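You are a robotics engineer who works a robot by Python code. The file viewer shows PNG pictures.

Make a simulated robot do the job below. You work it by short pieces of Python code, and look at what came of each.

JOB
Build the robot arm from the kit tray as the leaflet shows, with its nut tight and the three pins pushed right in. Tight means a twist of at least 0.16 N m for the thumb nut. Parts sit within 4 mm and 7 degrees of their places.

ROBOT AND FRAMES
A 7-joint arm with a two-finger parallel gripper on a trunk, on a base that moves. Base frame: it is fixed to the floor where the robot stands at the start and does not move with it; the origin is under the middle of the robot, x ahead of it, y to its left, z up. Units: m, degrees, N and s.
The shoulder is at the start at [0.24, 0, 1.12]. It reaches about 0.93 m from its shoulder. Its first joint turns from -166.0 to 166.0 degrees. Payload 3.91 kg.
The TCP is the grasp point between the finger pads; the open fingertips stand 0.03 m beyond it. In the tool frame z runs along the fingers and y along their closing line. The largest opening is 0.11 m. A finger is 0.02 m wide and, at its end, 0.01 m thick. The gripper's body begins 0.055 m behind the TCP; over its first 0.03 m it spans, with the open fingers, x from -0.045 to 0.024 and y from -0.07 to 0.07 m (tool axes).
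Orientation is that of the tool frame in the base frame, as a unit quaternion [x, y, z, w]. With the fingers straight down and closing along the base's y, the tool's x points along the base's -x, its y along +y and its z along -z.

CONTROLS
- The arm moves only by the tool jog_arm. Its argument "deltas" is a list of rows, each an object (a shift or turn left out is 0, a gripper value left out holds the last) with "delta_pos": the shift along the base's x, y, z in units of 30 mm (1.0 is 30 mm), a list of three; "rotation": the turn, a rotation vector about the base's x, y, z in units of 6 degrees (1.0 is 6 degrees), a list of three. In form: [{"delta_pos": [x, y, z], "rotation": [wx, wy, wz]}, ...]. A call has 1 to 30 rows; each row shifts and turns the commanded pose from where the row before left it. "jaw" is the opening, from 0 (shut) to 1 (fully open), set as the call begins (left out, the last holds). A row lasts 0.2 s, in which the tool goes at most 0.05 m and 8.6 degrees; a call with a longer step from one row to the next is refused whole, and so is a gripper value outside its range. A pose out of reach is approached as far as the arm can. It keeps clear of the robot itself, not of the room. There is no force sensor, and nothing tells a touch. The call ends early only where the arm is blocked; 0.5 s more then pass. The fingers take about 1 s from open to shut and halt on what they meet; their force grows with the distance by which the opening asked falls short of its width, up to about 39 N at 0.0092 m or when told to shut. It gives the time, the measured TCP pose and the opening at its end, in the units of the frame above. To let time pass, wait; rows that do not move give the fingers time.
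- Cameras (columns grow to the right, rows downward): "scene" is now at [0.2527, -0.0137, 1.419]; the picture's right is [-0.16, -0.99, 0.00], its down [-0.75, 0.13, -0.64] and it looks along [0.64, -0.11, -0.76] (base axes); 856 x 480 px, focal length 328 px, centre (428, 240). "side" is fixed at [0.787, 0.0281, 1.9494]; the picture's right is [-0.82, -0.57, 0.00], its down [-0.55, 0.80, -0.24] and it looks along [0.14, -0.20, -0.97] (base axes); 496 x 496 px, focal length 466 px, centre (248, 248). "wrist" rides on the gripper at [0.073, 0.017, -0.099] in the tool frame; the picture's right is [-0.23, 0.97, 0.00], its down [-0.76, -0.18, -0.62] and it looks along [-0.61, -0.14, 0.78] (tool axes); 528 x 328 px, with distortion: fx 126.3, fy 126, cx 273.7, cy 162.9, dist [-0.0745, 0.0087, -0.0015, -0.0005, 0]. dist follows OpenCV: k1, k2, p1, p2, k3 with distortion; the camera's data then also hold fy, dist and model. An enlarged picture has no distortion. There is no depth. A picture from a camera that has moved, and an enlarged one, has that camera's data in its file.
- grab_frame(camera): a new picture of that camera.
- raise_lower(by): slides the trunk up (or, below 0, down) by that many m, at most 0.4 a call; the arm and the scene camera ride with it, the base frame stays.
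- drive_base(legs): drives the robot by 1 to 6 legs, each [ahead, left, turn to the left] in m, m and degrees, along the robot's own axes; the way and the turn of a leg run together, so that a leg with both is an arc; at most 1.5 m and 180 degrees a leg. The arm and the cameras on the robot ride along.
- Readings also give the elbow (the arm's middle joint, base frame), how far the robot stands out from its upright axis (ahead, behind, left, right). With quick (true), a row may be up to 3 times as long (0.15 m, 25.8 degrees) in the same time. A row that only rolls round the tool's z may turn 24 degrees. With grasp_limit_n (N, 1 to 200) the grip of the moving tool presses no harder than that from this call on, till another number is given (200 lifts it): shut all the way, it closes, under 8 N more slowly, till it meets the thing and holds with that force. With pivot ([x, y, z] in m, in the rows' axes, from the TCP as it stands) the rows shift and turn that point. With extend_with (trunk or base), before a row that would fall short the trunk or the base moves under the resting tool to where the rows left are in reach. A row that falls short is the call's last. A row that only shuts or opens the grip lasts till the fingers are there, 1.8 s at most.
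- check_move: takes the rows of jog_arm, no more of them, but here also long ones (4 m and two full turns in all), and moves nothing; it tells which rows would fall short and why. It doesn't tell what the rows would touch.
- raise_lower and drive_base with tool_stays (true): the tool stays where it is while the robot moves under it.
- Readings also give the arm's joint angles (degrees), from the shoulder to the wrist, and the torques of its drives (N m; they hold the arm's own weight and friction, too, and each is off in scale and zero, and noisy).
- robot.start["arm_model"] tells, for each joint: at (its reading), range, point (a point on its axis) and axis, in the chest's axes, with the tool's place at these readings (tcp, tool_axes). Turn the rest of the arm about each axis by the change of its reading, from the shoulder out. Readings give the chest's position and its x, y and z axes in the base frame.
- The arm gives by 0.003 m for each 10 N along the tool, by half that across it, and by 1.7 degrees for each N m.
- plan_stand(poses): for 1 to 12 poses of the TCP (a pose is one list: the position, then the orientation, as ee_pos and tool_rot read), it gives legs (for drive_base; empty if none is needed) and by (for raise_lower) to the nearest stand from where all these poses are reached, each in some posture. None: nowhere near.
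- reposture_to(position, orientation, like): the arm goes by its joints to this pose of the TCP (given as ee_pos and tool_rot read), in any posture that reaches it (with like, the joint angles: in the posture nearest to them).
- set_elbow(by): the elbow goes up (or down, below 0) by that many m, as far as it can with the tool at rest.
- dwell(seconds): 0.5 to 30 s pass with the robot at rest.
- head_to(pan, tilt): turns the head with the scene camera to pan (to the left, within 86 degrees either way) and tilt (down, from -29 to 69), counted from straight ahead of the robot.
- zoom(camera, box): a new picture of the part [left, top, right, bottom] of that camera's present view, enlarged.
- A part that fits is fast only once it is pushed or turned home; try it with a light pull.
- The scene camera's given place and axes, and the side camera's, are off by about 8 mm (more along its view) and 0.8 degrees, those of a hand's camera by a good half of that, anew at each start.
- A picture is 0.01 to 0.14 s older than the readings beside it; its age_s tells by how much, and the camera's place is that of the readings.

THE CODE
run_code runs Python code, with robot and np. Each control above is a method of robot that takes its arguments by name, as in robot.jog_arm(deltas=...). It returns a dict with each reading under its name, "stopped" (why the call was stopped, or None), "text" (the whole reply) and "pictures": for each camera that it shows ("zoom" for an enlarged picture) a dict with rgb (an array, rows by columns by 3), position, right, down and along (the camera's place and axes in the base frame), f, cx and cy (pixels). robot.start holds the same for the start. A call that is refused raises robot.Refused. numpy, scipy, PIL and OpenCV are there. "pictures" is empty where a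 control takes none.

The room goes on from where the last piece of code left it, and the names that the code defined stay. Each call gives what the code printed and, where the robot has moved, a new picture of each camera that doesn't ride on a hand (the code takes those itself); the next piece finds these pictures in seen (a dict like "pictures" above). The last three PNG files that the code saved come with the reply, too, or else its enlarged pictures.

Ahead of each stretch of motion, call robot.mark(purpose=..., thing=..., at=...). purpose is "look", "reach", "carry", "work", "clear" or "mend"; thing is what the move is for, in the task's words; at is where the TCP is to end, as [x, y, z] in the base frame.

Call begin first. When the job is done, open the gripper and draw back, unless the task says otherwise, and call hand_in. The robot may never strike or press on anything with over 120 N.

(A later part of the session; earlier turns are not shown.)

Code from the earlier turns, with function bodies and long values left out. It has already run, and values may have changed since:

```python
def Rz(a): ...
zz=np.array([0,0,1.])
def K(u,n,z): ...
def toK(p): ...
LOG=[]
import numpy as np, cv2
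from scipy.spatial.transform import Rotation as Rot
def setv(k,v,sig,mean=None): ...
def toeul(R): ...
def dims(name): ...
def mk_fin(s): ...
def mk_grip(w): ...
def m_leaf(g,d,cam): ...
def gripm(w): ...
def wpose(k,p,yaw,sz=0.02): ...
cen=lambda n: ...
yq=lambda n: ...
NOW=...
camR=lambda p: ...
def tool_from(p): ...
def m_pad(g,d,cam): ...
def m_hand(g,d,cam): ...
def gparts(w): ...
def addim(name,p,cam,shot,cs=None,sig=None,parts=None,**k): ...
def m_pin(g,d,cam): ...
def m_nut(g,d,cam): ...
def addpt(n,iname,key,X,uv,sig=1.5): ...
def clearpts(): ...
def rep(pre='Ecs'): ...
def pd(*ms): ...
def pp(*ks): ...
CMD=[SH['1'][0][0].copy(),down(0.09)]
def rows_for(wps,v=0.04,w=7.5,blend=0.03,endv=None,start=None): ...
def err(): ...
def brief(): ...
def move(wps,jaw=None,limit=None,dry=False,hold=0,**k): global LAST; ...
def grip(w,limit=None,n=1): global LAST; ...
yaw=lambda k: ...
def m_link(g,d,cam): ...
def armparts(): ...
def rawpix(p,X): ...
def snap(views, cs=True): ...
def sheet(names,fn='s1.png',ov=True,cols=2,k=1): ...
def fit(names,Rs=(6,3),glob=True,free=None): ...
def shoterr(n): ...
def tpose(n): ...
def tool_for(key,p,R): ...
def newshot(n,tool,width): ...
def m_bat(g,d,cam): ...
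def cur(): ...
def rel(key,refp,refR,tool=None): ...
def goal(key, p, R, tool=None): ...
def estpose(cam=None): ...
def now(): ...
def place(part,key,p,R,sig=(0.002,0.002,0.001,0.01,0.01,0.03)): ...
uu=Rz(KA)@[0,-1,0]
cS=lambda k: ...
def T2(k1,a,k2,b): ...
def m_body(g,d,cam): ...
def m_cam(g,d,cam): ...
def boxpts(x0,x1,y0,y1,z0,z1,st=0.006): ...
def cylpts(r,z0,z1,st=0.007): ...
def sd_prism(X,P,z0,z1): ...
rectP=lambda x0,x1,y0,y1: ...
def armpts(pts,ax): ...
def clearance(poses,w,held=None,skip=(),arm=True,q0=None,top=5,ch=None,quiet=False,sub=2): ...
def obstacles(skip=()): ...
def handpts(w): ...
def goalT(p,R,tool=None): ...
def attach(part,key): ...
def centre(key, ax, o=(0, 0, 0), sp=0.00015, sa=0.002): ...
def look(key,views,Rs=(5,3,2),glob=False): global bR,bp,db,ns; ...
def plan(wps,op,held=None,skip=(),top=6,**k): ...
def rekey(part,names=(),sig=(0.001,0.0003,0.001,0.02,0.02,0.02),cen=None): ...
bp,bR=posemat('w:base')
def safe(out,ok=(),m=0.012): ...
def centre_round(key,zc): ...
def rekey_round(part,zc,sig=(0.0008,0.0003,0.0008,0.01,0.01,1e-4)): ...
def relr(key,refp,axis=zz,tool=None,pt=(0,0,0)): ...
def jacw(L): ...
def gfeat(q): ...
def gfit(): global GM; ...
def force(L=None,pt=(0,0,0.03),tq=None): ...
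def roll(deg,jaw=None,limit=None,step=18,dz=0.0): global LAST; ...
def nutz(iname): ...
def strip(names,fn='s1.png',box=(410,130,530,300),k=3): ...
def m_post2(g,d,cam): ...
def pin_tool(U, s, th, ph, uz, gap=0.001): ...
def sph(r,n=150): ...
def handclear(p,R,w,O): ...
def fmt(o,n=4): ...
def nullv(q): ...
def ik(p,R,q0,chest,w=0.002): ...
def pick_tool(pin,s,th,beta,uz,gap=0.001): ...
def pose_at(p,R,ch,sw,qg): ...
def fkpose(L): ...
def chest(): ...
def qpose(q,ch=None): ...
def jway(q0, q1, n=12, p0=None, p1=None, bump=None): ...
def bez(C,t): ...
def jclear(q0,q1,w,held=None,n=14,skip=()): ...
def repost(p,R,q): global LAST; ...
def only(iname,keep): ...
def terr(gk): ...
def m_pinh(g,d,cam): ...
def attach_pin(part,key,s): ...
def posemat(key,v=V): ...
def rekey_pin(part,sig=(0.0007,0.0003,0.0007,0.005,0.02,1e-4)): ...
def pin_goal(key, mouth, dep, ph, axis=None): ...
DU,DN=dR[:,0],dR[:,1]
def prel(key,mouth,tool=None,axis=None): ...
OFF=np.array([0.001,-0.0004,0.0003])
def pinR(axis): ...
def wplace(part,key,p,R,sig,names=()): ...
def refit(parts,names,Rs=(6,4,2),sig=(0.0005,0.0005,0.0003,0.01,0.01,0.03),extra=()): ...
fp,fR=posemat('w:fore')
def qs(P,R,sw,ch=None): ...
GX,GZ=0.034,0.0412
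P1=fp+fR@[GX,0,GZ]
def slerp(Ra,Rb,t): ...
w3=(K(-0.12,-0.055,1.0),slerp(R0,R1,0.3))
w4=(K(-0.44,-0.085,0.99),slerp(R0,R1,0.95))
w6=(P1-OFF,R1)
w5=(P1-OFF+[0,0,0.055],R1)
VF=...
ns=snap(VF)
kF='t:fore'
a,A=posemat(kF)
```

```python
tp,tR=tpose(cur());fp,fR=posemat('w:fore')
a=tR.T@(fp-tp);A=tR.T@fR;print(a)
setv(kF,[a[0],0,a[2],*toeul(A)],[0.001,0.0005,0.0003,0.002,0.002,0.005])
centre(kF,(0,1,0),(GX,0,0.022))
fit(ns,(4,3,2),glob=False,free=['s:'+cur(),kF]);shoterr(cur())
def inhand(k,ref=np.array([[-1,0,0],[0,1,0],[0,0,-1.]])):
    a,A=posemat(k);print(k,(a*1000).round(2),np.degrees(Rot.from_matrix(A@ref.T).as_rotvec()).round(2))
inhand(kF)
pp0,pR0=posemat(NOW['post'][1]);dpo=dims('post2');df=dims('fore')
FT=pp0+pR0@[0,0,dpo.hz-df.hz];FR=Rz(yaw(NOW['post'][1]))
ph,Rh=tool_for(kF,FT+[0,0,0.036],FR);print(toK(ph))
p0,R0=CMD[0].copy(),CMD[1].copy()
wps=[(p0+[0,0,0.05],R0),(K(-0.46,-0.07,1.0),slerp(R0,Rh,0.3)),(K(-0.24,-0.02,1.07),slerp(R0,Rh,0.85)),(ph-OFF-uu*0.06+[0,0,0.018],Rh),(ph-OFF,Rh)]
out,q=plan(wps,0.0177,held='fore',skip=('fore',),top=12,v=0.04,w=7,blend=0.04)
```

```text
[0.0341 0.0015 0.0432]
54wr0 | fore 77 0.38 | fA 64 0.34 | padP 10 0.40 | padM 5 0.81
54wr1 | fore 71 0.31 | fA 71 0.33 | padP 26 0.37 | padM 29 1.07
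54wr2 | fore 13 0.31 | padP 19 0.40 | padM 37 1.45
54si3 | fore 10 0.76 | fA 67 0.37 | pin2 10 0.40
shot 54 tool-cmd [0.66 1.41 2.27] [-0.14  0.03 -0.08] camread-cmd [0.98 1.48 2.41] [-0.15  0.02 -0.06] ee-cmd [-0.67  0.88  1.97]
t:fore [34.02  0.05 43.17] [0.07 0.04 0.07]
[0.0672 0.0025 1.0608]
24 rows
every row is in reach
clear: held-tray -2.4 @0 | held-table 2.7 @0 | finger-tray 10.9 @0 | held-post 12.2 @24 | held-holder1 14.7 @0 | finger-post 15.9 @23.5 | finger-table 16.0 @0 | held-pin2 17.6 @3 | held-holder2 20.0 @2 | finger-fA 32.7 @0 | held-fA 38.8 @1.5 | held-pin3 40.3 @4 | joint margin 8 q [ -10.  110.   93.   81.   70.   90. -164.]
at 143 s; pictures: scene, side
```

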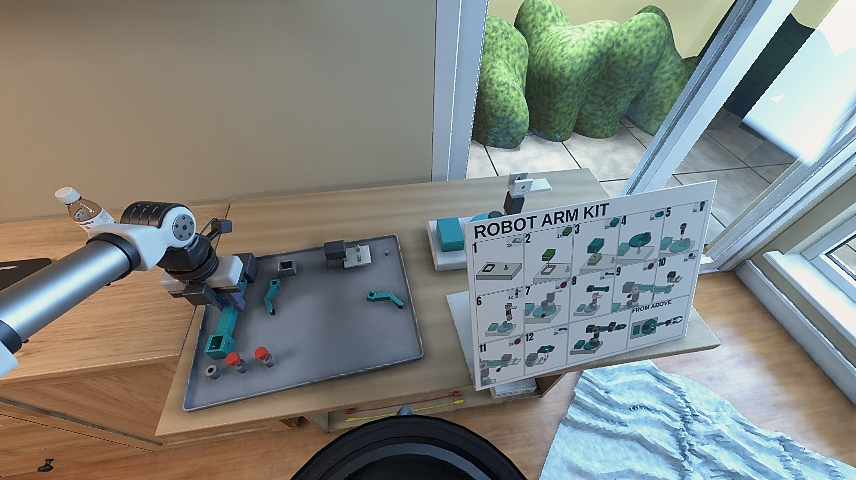

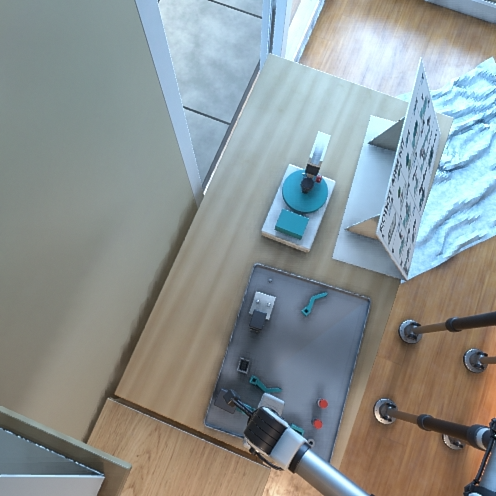

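```python
robot.mark(purpose='carry',thing='forearm',at=[float(x) for x in tool_for(kF,FT,FR)[0]])
move([(p0+[0,0,0.07],R0)],v=0.03)
force()
tp,tR=now();a,A=posemat(kF);c=tp+tR@a
ns=snap([('wrist',c+fR@[-0.035,0,0.03],2.2),('wrist',c+fR@[0.02,0,0.03],3),('scene',c+fR@[0.04,0,0.02],5),('side',c+fR@[0.02,0,0.03],4)])
kF=rekey('fore',ns,cen=((0,1,0),(GX,0,0.022)))
fit(ns,(6,4,2),glob=False,free=['s:'+cur(),'cs#'+cur(),kF]);shoterr(cur());inhand(kF)
sheet(ns)
```

```text
t 144.6 stop None ee [0.6865, 0.0961, 0.9372] err [-1.   0.9  1.7] [-0.11 -0.01 -0.07] w 0.0177 
  q [-88.9, 105.9, 101.0, 104.3, 76.7, 75.8, -9.6] tq [1.07, 18.58, -10.91, -2.29, -0.16, -0.09, -0.06] elbow [0.3377, 0.0595, 1.221] chest z 1.1302
force by hand u,n,z [ 0.4 -0.5  1.2] j7 0.02
55wr0 | fore 80 0.47 | fA 55 0.47 | padP 9 0.35 | padM 4 0.58
55wr1 | fore 74 0.53 | fA 47 0.70 | pin2 4 0.56 | pin3 7 0.48 | padP 26 0.34 | padM 31 0.70
55sc2 | fore 167 0.23 | fA 103 0.28 | padP 22 0.26 | padM 18 0.11
55si3 | fore 10 0.60 | fA 73 0.42 | pin2 12 0.48
shot 55 tool-cmd [0.47 0.69 1.94] [-0.12  0.09 -0.11] camread-cmd [0.78 0.79 2.69] [-0.14  0.05 -0.04] ee-cmd [-0.97  0.88  1.67]
t:fore.1 [34.    0.12 43.25] [-0.03 -0.01  0.14]
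at 145 s; pictures: scene, side, s1.png
```

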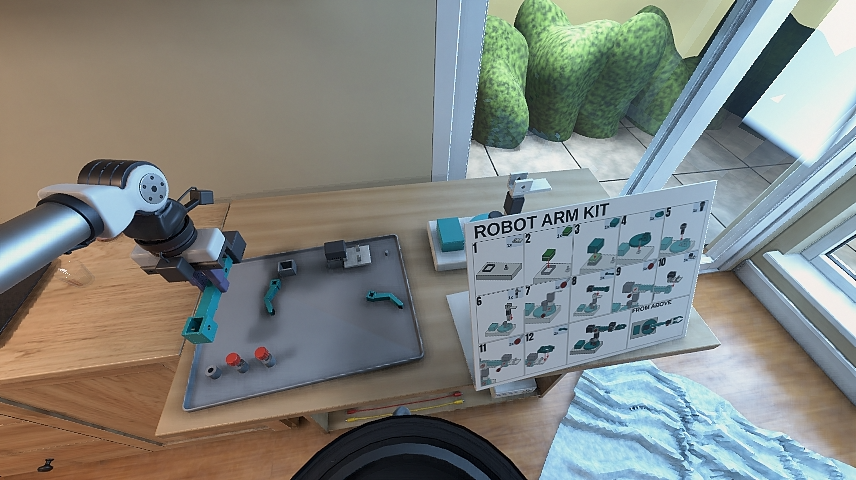

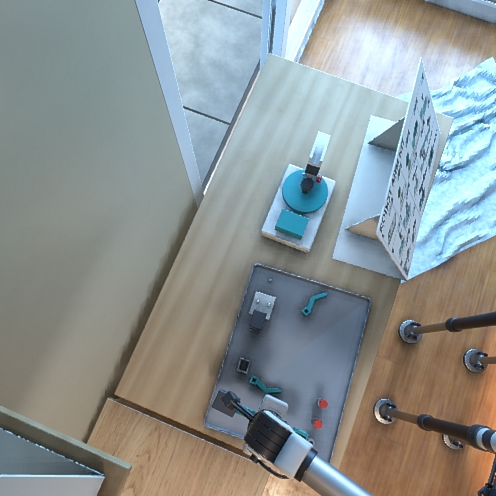

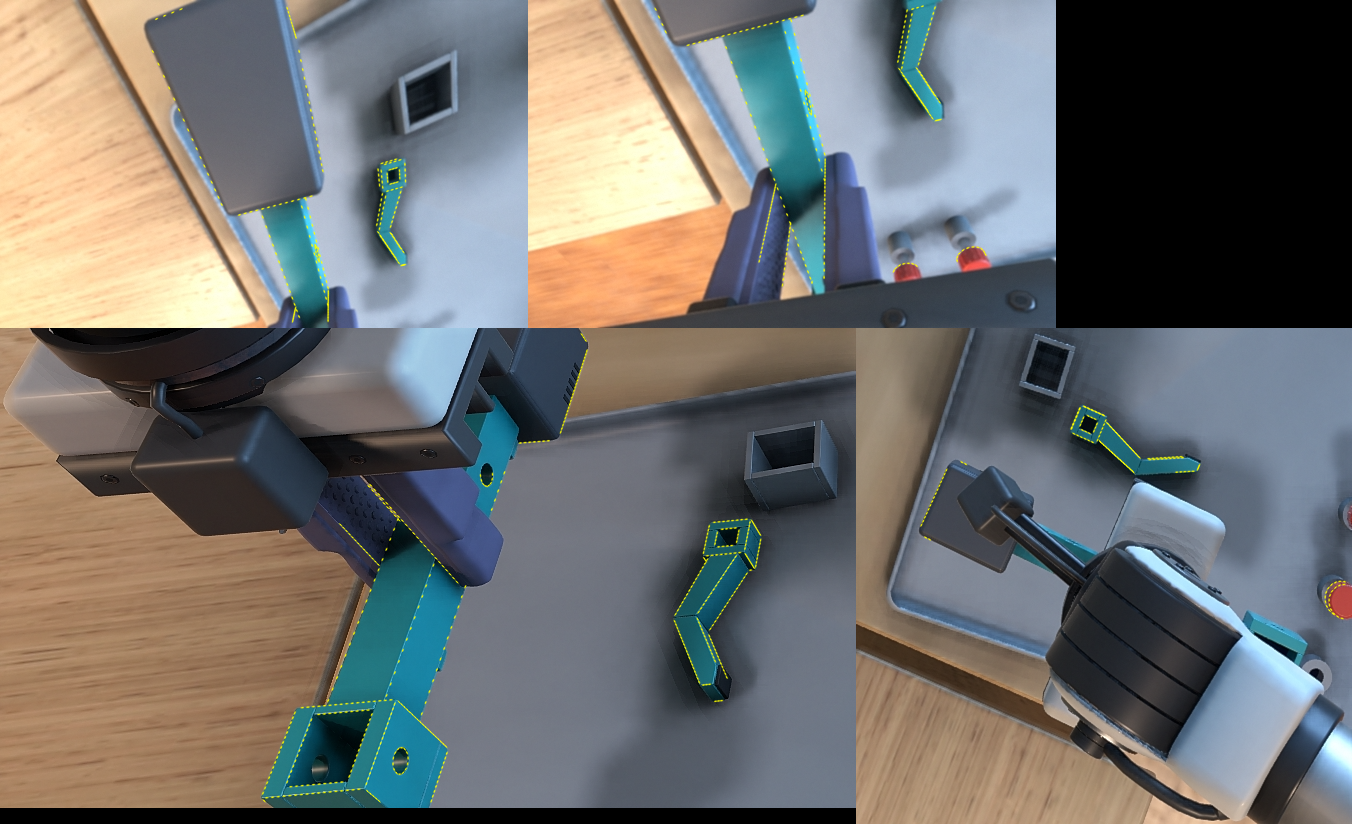

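```python
ph,Rh=tool_for(kF,FT+[0,0,0.036],FR)
p0,R0=CMD[0].copy(),CMD[1].copy()
wps=[(K(-0.46,-0.075,1.0),slerp(R0,Rh,0.25)),(K(-0.24,-0.02,1.075),slerp(R0,Rh,0.85)),(ph-OFF-uu*0.05+[0,0,0.018],Rh),(ph-OFF,Rh)]
out,q=plan(wps,0.0177,held='fore',skip=('fore',),top=8,v=0.04,w=7,blend=0.04)
safe(out,m=0.009)
move(wps,v=0.04,w=7,blend=0.04)
force()
VP=[('wrist',FT+[0,0,0.03],3),('wrist',FT+[0,0,0.01],1.8),('scene',FT+FR@[0.02,0,0.04],6),('scene',FT+FR@[0.0,0,0.0],3.5),('side',FT+FR@[0.02,0,0.03],5)]
ns=snap(VP)
fit(ns,(6,4,2),glob=False,free=['s:'+cur(),'cs#'+cur()]);shoterr(cur())
rel(kF,FT,FR)
sheet(ns)
```

```text
22 rows
every row is in reach
clear: held-post 12.2 @22 | finger-post 16.0 @22 | held-pin2 29.4 @1 | held-holder1 48.0 @0 | held-holder2 50.1 @0 | held-pin3 51.2 @2.5 | held-tray 56.2 @0 | held-fA 67.6 @0 | joint margin 8 q [ -10.  110.   93.   81.   70.   91. -164.]
t 149.5 stop None ee [0.9202, -0.4761, 1.0589] err [-0.5  1.2 -1.7] [ 0.02 -0.19 -0.16] w 0.0177 
  q [-10.0, 110.1, 93.5, 80.7, 69.7, 89.9, -163.0] tq [0.76, 22.31, -10.5, -2.98, -0.11, 0.01, -0.05] elbow [0.7007, -0.1906, 1.2523] chest z 1.1302
force by hand u,n,z [-0.5 -0.5  1.9] j7 0.03
56wr0 | disc 34 0.31 | base 12 0.59 | post 41 0.82 | fore 77 0.42 | nut 3 1.68 | padP 18 0.48 | padM 16 0.41
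56wr1 | cov 7 1.54 | disc 33 0.35 | base 9 0.69 | post 34 1.00 | fore 62 0.34 | nut 4 1.28 | padP 15 0.35 | padM 11 0.22
56sc2 | post 203 0.36 | fore 308 0.38 | nut 4 0.04 | padP 18 0.87 | padM 26 0.36
56sc3 | cov 94 0.32 | disc 12 0.51 | base 33 0.09 | post 135 0.28 | fore 217 0.33 | nut 13 0.11 | padP 10 0.67 | padM 17 0.14
56si4 | disc 48 0.35 | base 27 0.19 | post 33 0.29 | fore 96 0.28 | nut 41 0.57 | pin1 16 0.27
shot 56 tool-cmd [ 1.26  1.58 -0.15] [-0.11 -0.19 -0.33] camread-cmd [ 1.07  1.13 -0.63] [-0.03 -0.17 -0.27] ee-cmd [-0.48  1.19 -1.68]
rel mm [-1.72  1.1  35.46] deg [ 0.15 -0.16 -0.33]
at 149 s; pictures: scene, side, s1.png
```

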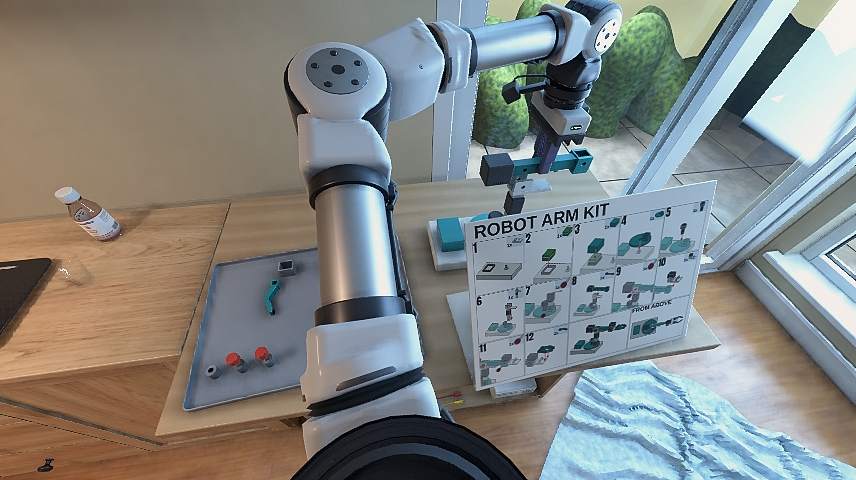

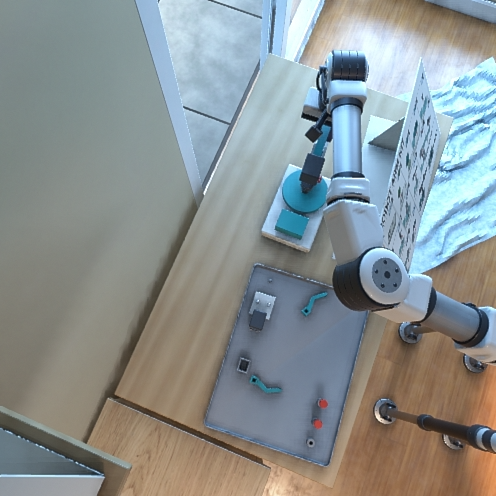

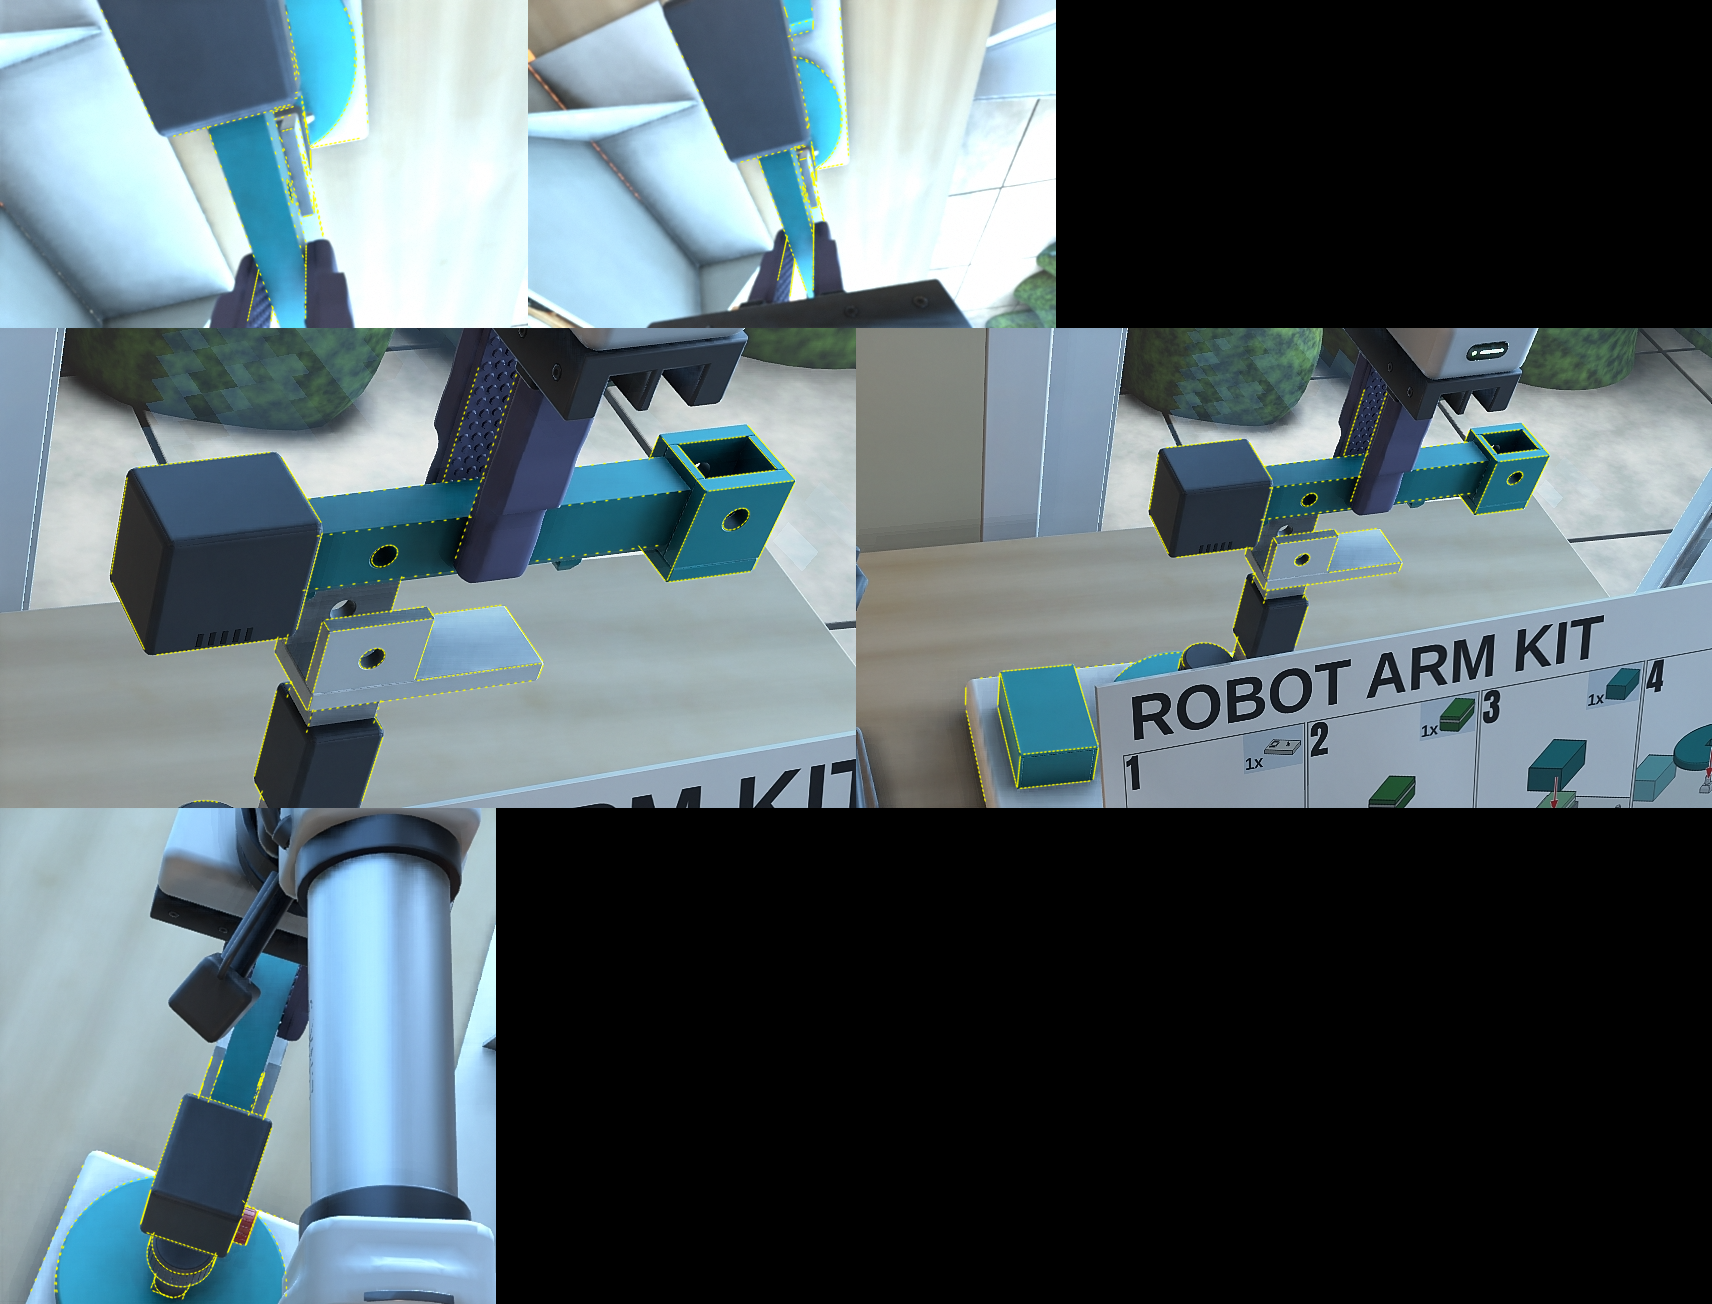

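```python
for k in ns[:2]: only(k,['fore','disc','padP','padM'])
fit(ns,(3,2),glob=False,free=['s:'+cur(),'cs#'+cur(),kF,'d:fore',NOW['post'][1]]);shoterr(cur());pd('fore');inhand(kF);pp(NOW['post'][1])
pp0,pR0=posemat(NOW['post'][1]);dpo=dims('post2');df=dims('fore')
FT=pp0+pR0@[0,0,dpo.hz-df.hz];FR=Rz(yaw(NOW['post'][1]))
rel(kF,FT,FR)
g1=goal(kF,FT+[0,0,0.031],FR);g2=goal(kF,FT+[0,0,0.009],FR)
print((g1[0]-CMD[0])*1000,(g2[0]-CMD[0])*1000)
move([g1,g2],v=0.006,w=2,blend=0.002)
force()
ns=snap(VP)
for k in ns[:2]: only(k,['fore','disc','padP','padM'])
refit(['post'],ns)
pp0,pR0=posemat(NOW['post'][1]);FT=pp0+pR0@[0,0,dpo.hz-df.hz]
rel(kF,FT,pR0)
sheet(ns[2:3]+ns[4:],ov=False,k=1.2)
```

```text
56wr0 | disc 34 0.51 | fore 77 0.32 | padP 18 0.48 | padM 16 0.41
56wr1 | disc 33 0.51 | fore 65 0.34 | padP 15 0.35 | padM 11 0.22
56sc2 | post 203 0.31 | fore 306 0.13 | nut 4 0.19 | padP 18 0.74 | padM 26 0.19
56sc3 | cov 94 0.32 | disc 12 0.44 | base 34 0.11 | post 135 0.31 | fore 215 0.14 | nut 13 0.20 | padP 10 0.60 | padM 17 0.18
56si4 | disc 48 0.35 | base 27 0.19 | post 34 0.26 | fore 99 0.24 | nut 41 0.57 | pin1 16 0.27
shot 56 tool-cmd [ 1.15  1.51 -0.45] [-0.01 -0.17 -0.32] camread-cmd [ 1.07  1.13 -0.63] [-0.03 -0.17 -0.27] ee-cmd [-0.48  1.19 -1.68]
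fore x=115.09 a=15.08 b=15.31 h=35.44 ia=12.33 ib=9.24 hz2=22.55 hr=4.12 w=8.88 hz=19.64 z0=9.05 z1=31.51 s0=-77.96 s1=-28.10 sb=19.86 sh=43.31
t:fore.1 [34.26  0.15 42.95] [ 0.02 -0.03  0.13]
w:post_53 [ 0.9129 -0.4452  0.8651] [  0.11  -0.15 -74.29]
rel mm [-2.13  0.93 35.13] deg [ 0.12 -0.07 -0.32]
[-0.038  -2.2769 -4.175 ] [ -0.038   -2.2769 -26.175 ]
t 150.9 stop None ee [0.9196, -0.4796, 1.0334] err [-1. -0. -1.] [-0.08  0.16  0.1 ] w 0.0177 
  q [-9.8, 108.6, 94.3, 81.3, 70.7, 88.8, -164.1] tq [1.37, 21.98, -10.32, -2.85, -0.11, -0.05, -0.06] elbow [0.7024, -0.1935, 1.2358] chest z 1.1243
force by hand u,n,z [-0.1 -0.5  0.9] j7 0.02
57wr0 | disc 36 0.35 | fore 58 0.44 | padP 19 0.47 | padM 17 0.23
57wr1 | disc 31 0.38 | fore 55 0.53 | padP 14 0.34 | padM 10 0.37
57sc2 | post 178 0.31 | fore 274 0.16 | nut 4 0.06 | padP 18 0.64 | padM 24 0.15
57sc3 | cov 96 0.32 | disc 10 0.58 | base 33 0.10 | post 115 0.21 | fore 188 0.09 | nut 10 0.17 | padP 10 0.59 | padM 16 0.19
57si4 | disc 40 0.30 | base 25 0.18 | post 36 0.21 | fore 93 0.28 | nut 29 0.62 | pin1 14 0.45
shot 57 tool-cmd [0.88 0.98 0.98] [-0.15  0.12 -0.08] camread-cmd [0.79 0.67 0.89] [-0.14  0.13  0.01] ee-cmd [-1.04 -0.04 -1.01]
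w:post_57 [ 0.9128 -0.445   0.8651] [  0.39  -0.06 -74.16]
rel mm [ 0.61 -0.12 10.39] deg [-0.71 -0.    0.11]
at 151 s; pictures: scene, side, s1.png
```

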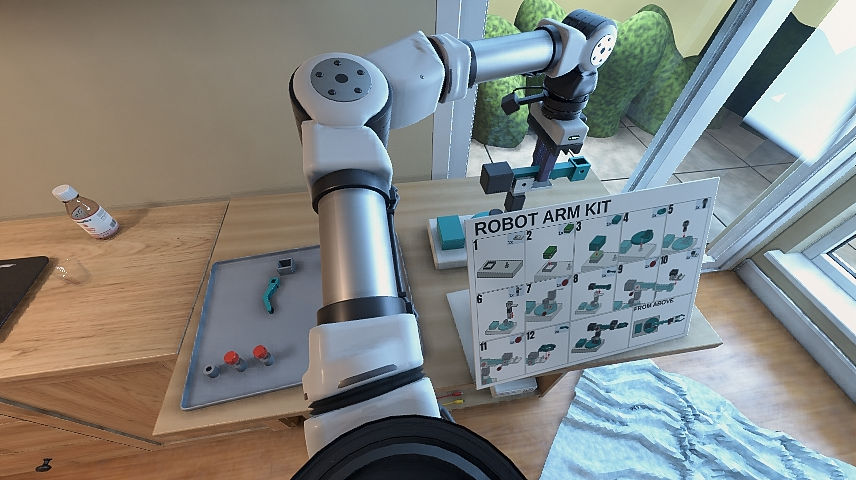

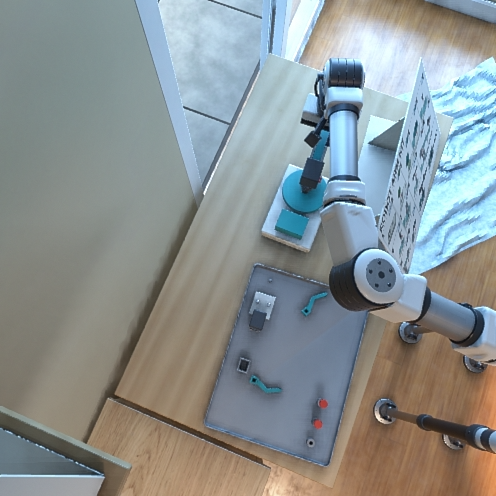

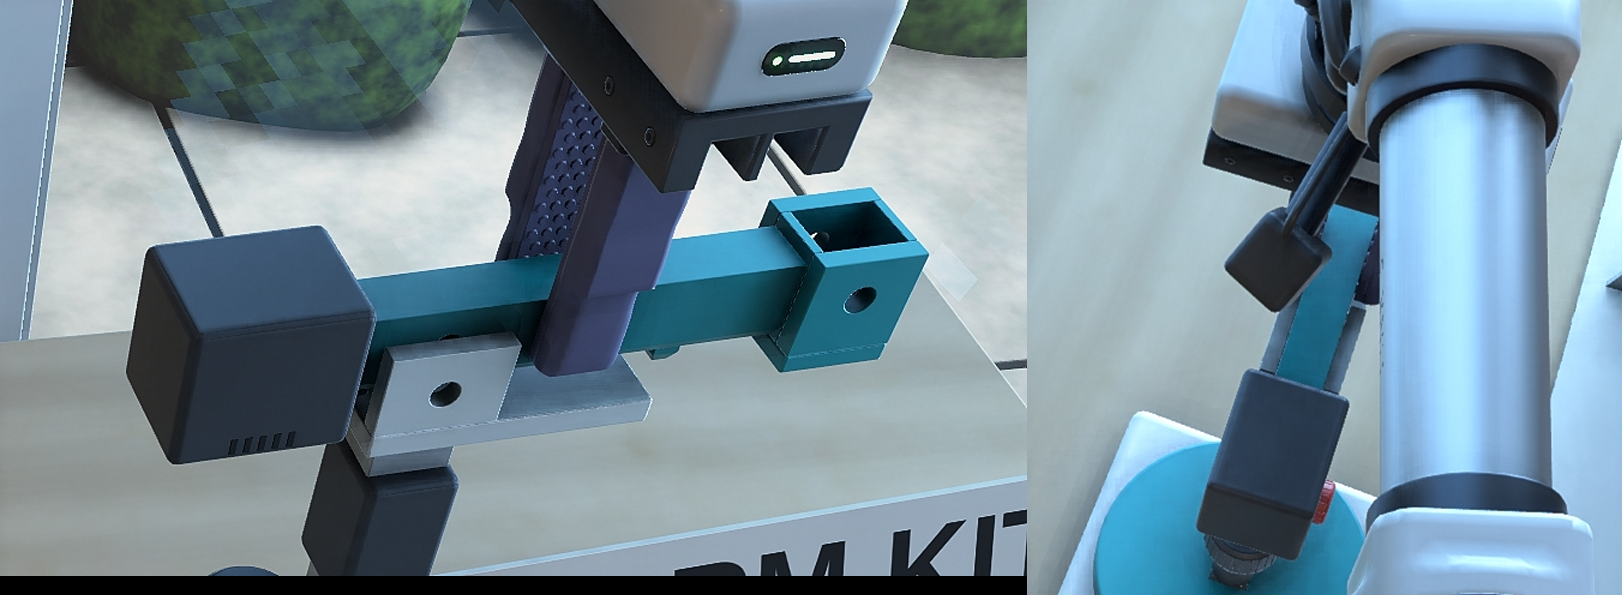

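```python
pg=CMD[0]+pR0@[-0.0005,0,0]+[0,0,-0.0108]
move([(pg,CMD[1])],v=0.004,w=2)
force()
ns=snap(VP)
for k in ns[:2]: only(k,['fore','disc','padP','padM'])
refit(['post'],ns)
pp0,pR0=posemat(NOW['post'][1]);FT=pp0+pR0@[0,0,dpo.hz-df.hz]
rel(kF,FT,pR0)
sheet(ns[2:3]+ns[4:],ov=False,k=1.2)
```

```text
t 152.0 stop None ee [0.9222, -0.4787, 1.0251] err [1.7 0.4 1.5] [-0.08  0.16  0.1 ] w 0.0177 
  q [-9.9, 107.9, 94.9, 81.9, 71.3, 87.9, -164.3] tq [0.42, 22.44, -10.82, -2.96, -0.13, -0.02, -0.03] elbow [0.7015, -0.1885, 1.2325] chest z 1.1243
force by hand u,n,z [-0.4 -0.4  2. ] j7 0.05
58wr0 | disc 36 0.58 | fore 52 0.42 | padP 21 0.47 | padM 20 0.27
58wr1 | disc 36 0.52 | fore 46 0.37 | padP 15 0.41 | padM 11 0.24
58sc2 | post 208 0.33 | fore 258 0.11 | nut 4 0.16 | padP 18 0.62 | padM 26 0.22
58sc3 | cov 95 0.33 | disc 10 0.67 | base 33 0.11 | post 131 0.25 | fore 175 0.11 | nut 10 0.12 | padP 10 0.60 | padM 16 0.41
58si4 | disc 38 0.26 | base 24 0.18 | post 40 0.39 | fore 87 0.32 | nut 22 0.56 | pin1 15 0.43
shot 58 tool-cmd [0.92 0.84 1.45] [-0.15  0.15 -0.11] camread-cmd [1.77 1.15 1.91] [-0.14  0.13 -0.06] ee-cmd [1.7  0.38 1.49]
w:post_58 [ 0.9131 -0.445   0.8651] [  0.49  -0.12 -74.13]
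rel mm [ 0.22 -0.27 -0.01] deg [-0.84  0.07  0.05]
at 152 s; pictures: scene, side, s1.png
```

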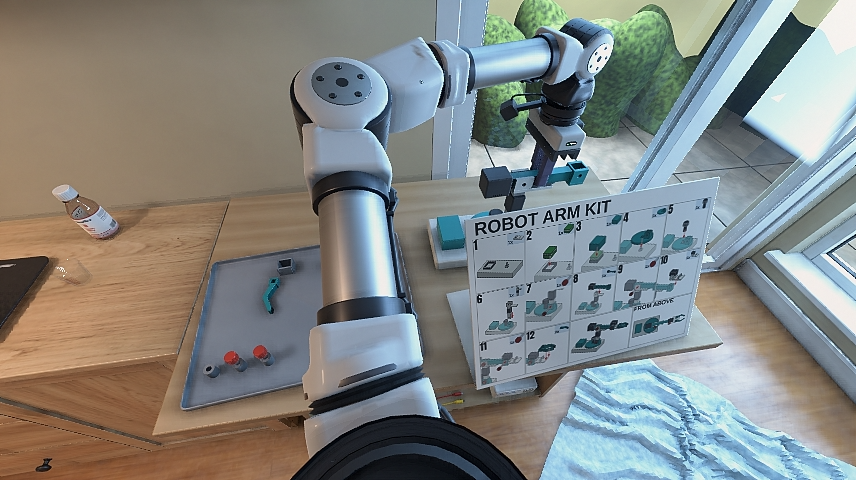

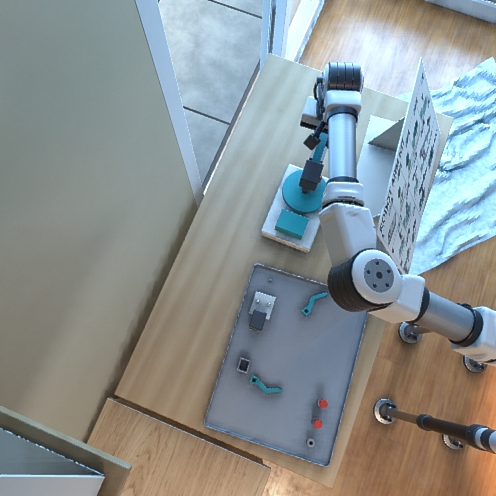

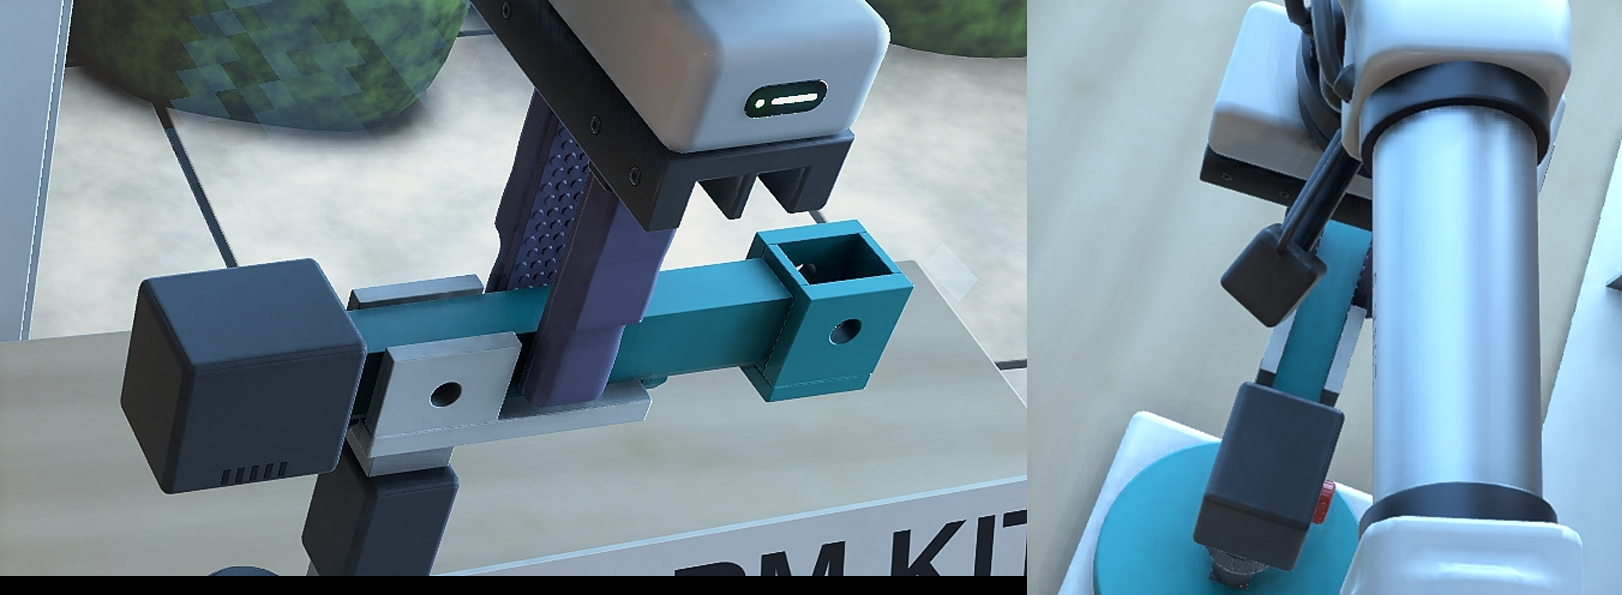

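```python
robot.mark(purpose='clear',thing='forearm',at=[float(x) for x in CMD[0]+[0,0,0.06]])
grip(0.030)
tp,tR=tpose(cur());a,A=posemat(kF)
place('fore','w:fore2',tp+tR@a,tR@A,(0.001,0.001,0.001,0.02,0.02,0.02))
ns=snap(VP)
for k in ns[:2]: only(k,['fore','disc','padP','padM'])
refit(['post'],ns,extra=['w:fore2']);pp('w:fore2')
def relw(k,p,R):
    a,A=posemat(k);print('rel mm',(R.T@(a-p)*1000).round(2),'deg',np.degrees(Rot.from_matrix(R.T@A).as_rotvec()).round(2))
pp0,pR0=posemat(NOW['post'][1]);FT=pp0+pR0@[0,0,dpo.hz-df.hz];relw('w:fore2',FT,pR0)
force()
sheet(ns[2:3]+ns[4:],ov=False,k=1.2)
```

```text
t 152.8 stop None ee [0.9222, -0.4786, 1.0252] err [1.7 0.5 1.6] [-0.08  0.16  0.1 ] w 0.0296 
  q [-9.9, 107.9, 94.9, 81.9, 71.3, 87.9, -164.3] tq [0.95, 22.53, -9.87, -2.61, -0.06, -0.04, -0.03] elbow [0.7015, -0.1885, 1.2325] chest z 1.1243
59wr0 | disc 35 0.96 | fore 72 0.58 | padP 25 0.50 | padM 30 0.37
59wr1 | disc 35 0.71 | fore 58 0.45 | padP 15 0.20 | padM 16 0.34
59sc2 | post 199 0.33 | fore 259 0.10 | nut 4 0.12 | padP 33 0.59 | padM 26 0.07
59sc3 | cov 95 0.32 | disc 10 0.60 | base 33 0.10 | post 126 0.28 | fore 174 0.10 | nut 10 0.12 | padP 21 0.29 | padM 16 0.11
59si4 | disc 38 0.24 | base 24 0.18 | post 37 0.32 | fore 89 0.31 | nut 21 0.57 | pin1 16 0.34
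shot 59 tool-cmd [1.27 0.91 1.87] [-0.17  0.1  -0.05] camread-cmd [1.78 1.23 1.98] [-0.15  0.13 -0.06] ee-cmd [1.7  0.48 1.59]
w:post_59 [ 0.9134 -0.445   0.8651] [  0.19  -0.18 -74.26]
w:fore2 [ 0.9129 -0.4451  0.9818] [  0.13  -0.1  -74.12]
rel mm [ 0.29 -0.03 -0.25] deg [-0.06  0.07  0.14]
force by hand u,n,z [-0.3 -0.3  0.8] j7 0.05
at 153 s; pictures: scene, side, s1.png
```

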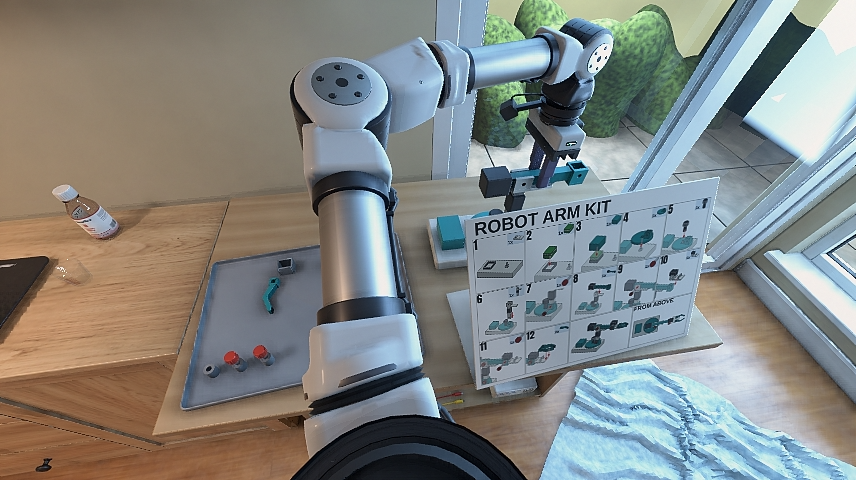

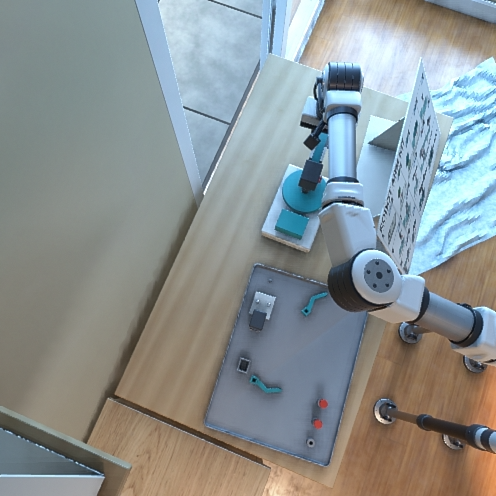

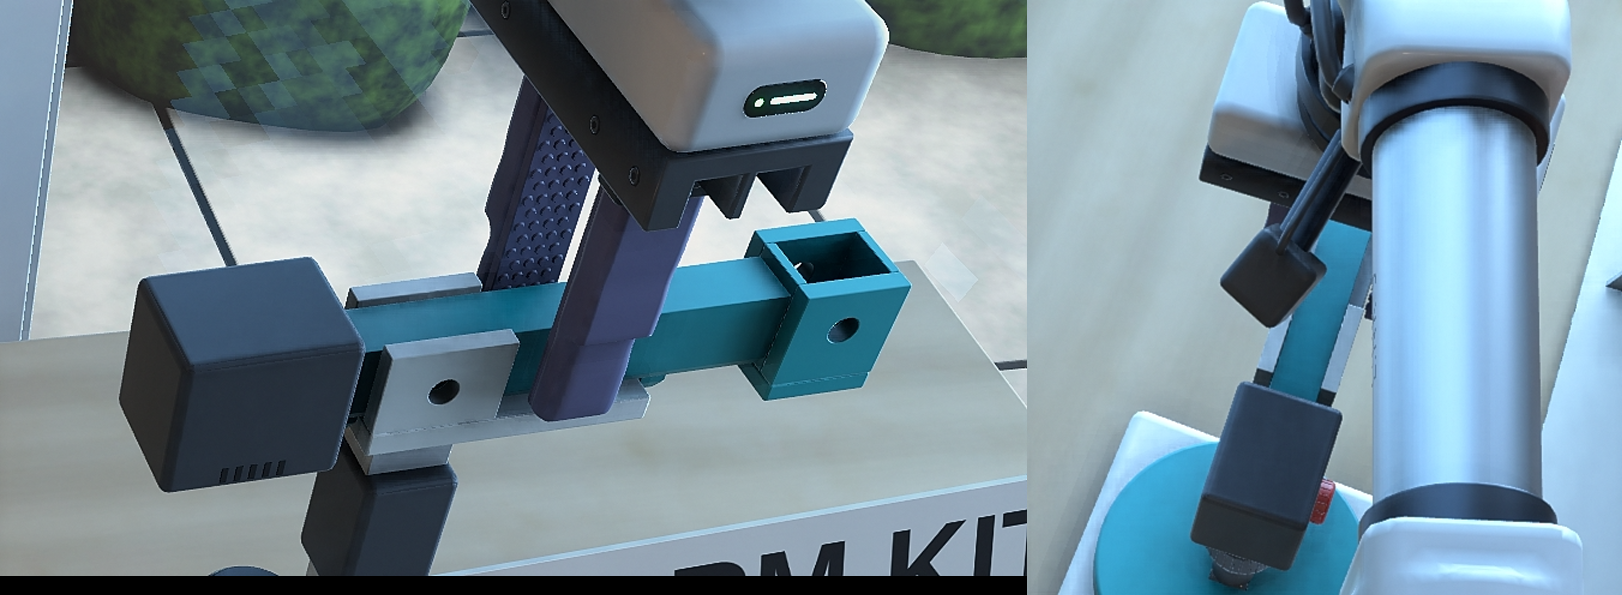

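```python
print([ (n,len(prs)) for n,p,R,prs in obstacles()])
print('pin1 pick z axis',(bR.T@LOG[60][1]).round(3))
def minclear(p,R,w,skip):
    o=handclear(p,R,w,obstacles(skip));k=sorted(o,key=o.get)[:3];return ' '.join('%s-%s %.1f'%(*a,o[a]*1000) for a in k)
for pin in('pin2','pin3'):
  for s,th in((1,4),(1,10),(1,20),(1,30),(-1,10),(-1,15)):
    for beta in(-40,-20,0):
        p,R=pick_tool(pin,s,th,beta,0.026)
        print(pin,s,th,beta,minclear(p,R,0.03,(pin,)))
```

```text
[('table', 1), ('cabinet', 1), ('wall', 1), ('tray', 5), ('leaflet', 1), ('leafplate', 1), ('strut', 2), ('cov', 1), ('disc', 2), ('base', 4), ('post', 7), ('fore', 3), ('wr', 5), ('fA', 3), ('fB', 3), ('nut', 2), ('pin1', 3), ('pin2', 1), ('pin3', 1), ('holder1', 1), ('holder2', 1), ('holder3', 1)]
pin1 pick z axis [[-0.058 -0.614  0.787]
 [-0.042  0.789  0.613]
 [-0.997  0.002 -0.071]]
pin2 1 4 -40 camera-table -17.4 bracket-table -3.3 rail-tray 15.7
pin2 1 4 -20 camera-table 10.0 finger-pin3 11.4 rail-tray 15.7
pin2 1 4 0 finger-pin3 10.2 finger-holder2 15.8 finger-holder3 17.6
pin2 1 10 -40 camera-table -9.4 bracket-table 0.8 finger-holder2 15.9
pin2 1 10 -20 finger-pin3 10.6 camera-table 15.3 finger-holder2 15.9
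pin2 1 10 0 finger-pin3 10.2 finger-holder2 15.8 finger-holder3 17.6
pin2 1 20 -40 camera-table 10.3 finger-pin3 13.8 finger-holder2 15.9
pin2 1 20 -20 finger-pin3 9.1 finger-holder2 15.9 finger-holder3 18.2
pin2 1 20 0 finger-pin3 10.2 finger-holder2 15.8 finger-holder3 17.6
pin2 1 30 -40 finger-pin3 10.4 finger-holder2 16.0 finger-holder3 22.6
pin2 1 30 -20 finger-pin3 7.7 finger-holder2 15.9 finger-holder3 18.0
pin2 1 30 0 finger-pin3 10.2 finger-holder2 15.9 finger-holder3 17.6
pin2 -1 10 -40 bump-tray 4.1 finger-holder2 15.9 finger-pin3 16.7
pin2 -1 10 -20 finger-pin3 10.6 finger-holder2 15.9 bump-tray 16.9
pin2 -1 10 0 finger-pin3 10.2 finger-holder2 15.8 finger-holder3 17.6
pin2 -1 15 -40 bump-tray 12.3 finger-pin3 15.3 finger-holder2 15.9
pin2 -1 15 -20 finger-pin3 9.9 finger-holder2 15.9 finger-holder3 18.3
pin2 -1 15 0 finger-pin3 10.2 finger-holder2 15.8 finger-holder3 17.6
pin3 1 4 -40 camera-table -19.3 bracket-table -6.5 finger-pin2 -4.5
pin3 1 4 -20 finger-pin2 1.1 camera-table 6.8 rail-tray 15.7
pin3 1 4 0 finger-pin2 10.2 finger-holder3 15.8 finger-holder2 17.9
pin3 1 10 -40 camera-table -12.4 finger-pin2 -5.0 bracket-table -2.4
pin3 1 10 -20 finger-pin2 1.0 camera-table 12.2 finger-holder3 15.9
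pin3 1 10 0 finger-pin2 10.1 finger-holder3 15.8 finger-holder2 18.1
pin3 1 20 -40 finger-pin2 -0.8 camera-table 8.2 camera-tray 14.0
pin3 1 20 -20 finger-pin2 1.0 finger-holder3 15.9 finger-holder2 21.0
pin3 1 20 0 finger-pin2 10.1 finger-holder3 15.8 finger-holder2 18.3
pin3 1 30 -40 finger-pin2 4.2 finger-holder3 16.0 finger-holder2 26.6
pin3 1 30 -20 finger-pin2 1.9 finger-holder3 15.9 finger-holder2 22.7
pin3 1 30 0 finger-pin2 10.1 finger-holder3 15.9 finger-holder2 18.4
pin3 -1 10 -40 finger-pin2 -5.0 bump-tray 4.1 finger-holder3 15.9
pin3 -1 10 -20 finger-pin2 1.0 finger-holder3 15.9 bump-tray 16.9
pin3 -1 10 0 finger-pin2 10.1 finger-holder3 15.8 finger-holder2 18.1
pin3 -1 15 -40 finger-pin2 -2.1 bump-tray 12.3 finger-holder3 15.9
pin3 -1 15 -20 finger-pin2 0.9 finger-holder3 15.9 finger-holder2 20.1
pin3 -1 15 0 finger-pin2 10.1 finger-holder3 15.8 finger-holder2 18.2
at 153 s; pictures: none, as the robot has not moved
```

```python
def setframe():
    global DU,DN,H2,H3,pp0,pR0,f2p,f2R
    pp0,pR0=posemat(NOW['post'][1]);f2p,f2R=posemat(NOW['fore'][1]);dpo=dims('post2');df=dims('fore')
    DU=Rz(yaw(NOW['post'][1]))[:,0];DN=np.cross(zz,DU)
    H2=pp0+pR0@[0,-dpo.b,dpo.hz];H3=f2p+f2R@[df.x,-df.b,df.hz2]
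setframe();print(toK(H2),toK(H3))
for H,nm in((H2,'H2'),(H3,'H3')):
  for s,th in((1,4),(1,7),(1,10),(1,14),(-1,6),(-1,10),(-1,15)):
    for ph_ in(0,20):
        p,R=pin_tool(H-DN*0.041,s,th,ph_,0.026);p2,R2=pin_tool(H,s,th,ph_,0.026)
        print(nm,s,th,ph_,minclear(p,R,0.018,()),'|',minclear(p2,R2,0.024,()))
```

```text
[ 0.0339 -0.014   1.0016] [ 0.1492 -0.008   1.0045]
H2 1 4 0 bump-leaflet 30.1 finger-fore 39.4 finger-post 41.8 | finger-post 0.8 finger-fore 0.9 rail-fore 58.6
H2 1 4 20 bump-leaflet 31.1 finger-fore 39.9 finger-post 41.8 | finger-fore -1.0 finger-post 0.8 rail-fore 34.5
H2 1 7 0 bump-leaflet 25.0 finger-fore 39.4 finger-post 41.8 | finger-post 0.8 finger-fore 0.9 rail-fore 58.5
H2 1 7 20 bump-leaflet 25.7 finger-fore 40.1 finger-post 41.8 | finger-fore 0.3 finger-post 0.8 rail-fore 34.5
H2 1 10 0 bump-leaflet 19.7 finger-fore 39.4 finger-post 41.8 | finger-post 0.8 finger-fore 1.8 rail-fore 58.5
H2 1 10 20 bump-leaflet 19.7 finger-fore 40.1 finger-post 41.8 | finger-post 0.8 finger-fore 1.6 rail-fore 34.7
H2 1 14 0 bump-leaflet 12.4 rail-leaflet 34.5 finger-fore 39.4 | finger-post 0.8 finger-fore 3.4 rail-fore 58.6
H2 1 14 20 bump-leaflet 11.5 flange-leaflet 26.1 rail-leaflet 32.7 | finger-post 0.8 finger-fore 3.2 rail-fore 35.1
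H2 -1 6 0 camera-leaflet 17.2 bracket-leaflet 30.4 finger-fore 39.4 | finger-post 0.8 finger-fore 0.9 camera-leaflet 31.3
H2 -1 6 20 camera-leaflet 0.7 bracket-leaflet 16.4 finger-fore 40.1 | finger-fore -0.2 finger-post 0.8 camera-leaflet 24.3
H2 -1 10 0 camera-leaflet 13.6 bracket-leaflet 25.5 finger-fore 39.4 | finger-post 0.8 finger-fore 1.8 camera-leaflet 20.3
H2 -1 10 20 camera-leaflet 1.4 bracket-leaflet 12.9 rail-leaflet 40.0 | finger-post 0.8 finger-fore 1.6 camera-leaflet 12.4
H2 -1 15 0 camera-leaflet 14.5 bracket-leaflet 21.2 rail-leaflet 30.7 | finger-post 0.8 finger-fore 3.8 camera-leaflet 6.2
H2 -1 15 20 camera-leaflet 3.9 bracket-leaflet 10.6 flange-leaflet 23.8 | camera-leaflet -1.6 finger-post 0.8 finger-fore 3.5
H3 1 4 0 bump-leaflet 26.9 finger-fore 41.8 rail-leaflet 49.0 | finger-fore 0.8 finger-post 31.2 rail-fore 68.1
H3 1 4 20 bump-leaflet 27.9 finger-fore 41.8 rail-leaflet 51.2 | finger-fore 0.8 finger-post 31.2 rail-fore 48.0
H3 1 7 0 bump-leaflet 22.0 finger-fore 41.8 rail-leaflet 44.1 | finger-fore 0.8 finger-post 31.1 rail-fore 68.2
H3 1 7 20 bump-leaflet 22.7 finger-fore 41.8 rail-leaflet 45.7 | finger-fore 0.8 finger-post 31.2 rail-fore 48.5
H3 1 10 0 bump-leaflet 16.8 rail-leaflet 39.1 finger-fore 41.8 | finger-fore 0.8 finger-post 31.1 rail-fore 68.3
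H3 1 10 20 bump-leaflet 16.9 rail-leaflet 39.2 finger-fore 41.8 | finger-fore 0.8 finger-post 31.2 rail-fore 49.0
H3 1 14 0 bump-leaflet 9.6 rail-leaflet 32.0 finger-fore 41.8 | finger-fore 0.8 finger-post 31.0 bump-leaflet 49.4
H3 1 14 20 bump-leaflet 8.9 flange-leaflet 26.5 rail-leaflet 30.2 | finger-fore 0.8 finger-post 31.3 bump-leaflet 48.5
H3 -1 6 0 camera-leaflet 20.7 bracket-leaflet 33.8 finger-fore 41.8 | finger-fore 0.8 camera-leaflet 30.9 finger-post 31.1
H3 -1 6 20 camera-leaflet 5.1 bracket-leaflet 19.9 finger-fore 41.8 | finger-fore 0.8 camera-leaflet 24.1 finger-post 31.2
H3 -1 10 0 camera-leaflet 18.1 bracket-leaflet 29.7 rail-leaflet 37.1 | finger-fore 0.8 camera-leaflet 20.0 finger-post 31.1
H3 -1 10 20 camera-leaflet 5.9 bracket-leaflet 17.0 rail-leaflet 37.2 | finger-fore 0.8 camera-leaflet 12.6 bracket-leaflet 25.4
H3 -1 15 0 camera-leaflet 19.0 bracket-leaflet 25.4 rail-leaflet 28.1 | finger-fore 0.8 camera-leaflet 6.5 bracket-leaflet 20.6
H3 -1 15 20 camera-leaflet 8.4 bracket-leaflet 14.5 flange-leaflet 24.3 | camera-leaflet -1.5 finger-fore 0.8 bracket-leaflet 11.8
at 153 s; pictures: none, as the robot has not moved
```

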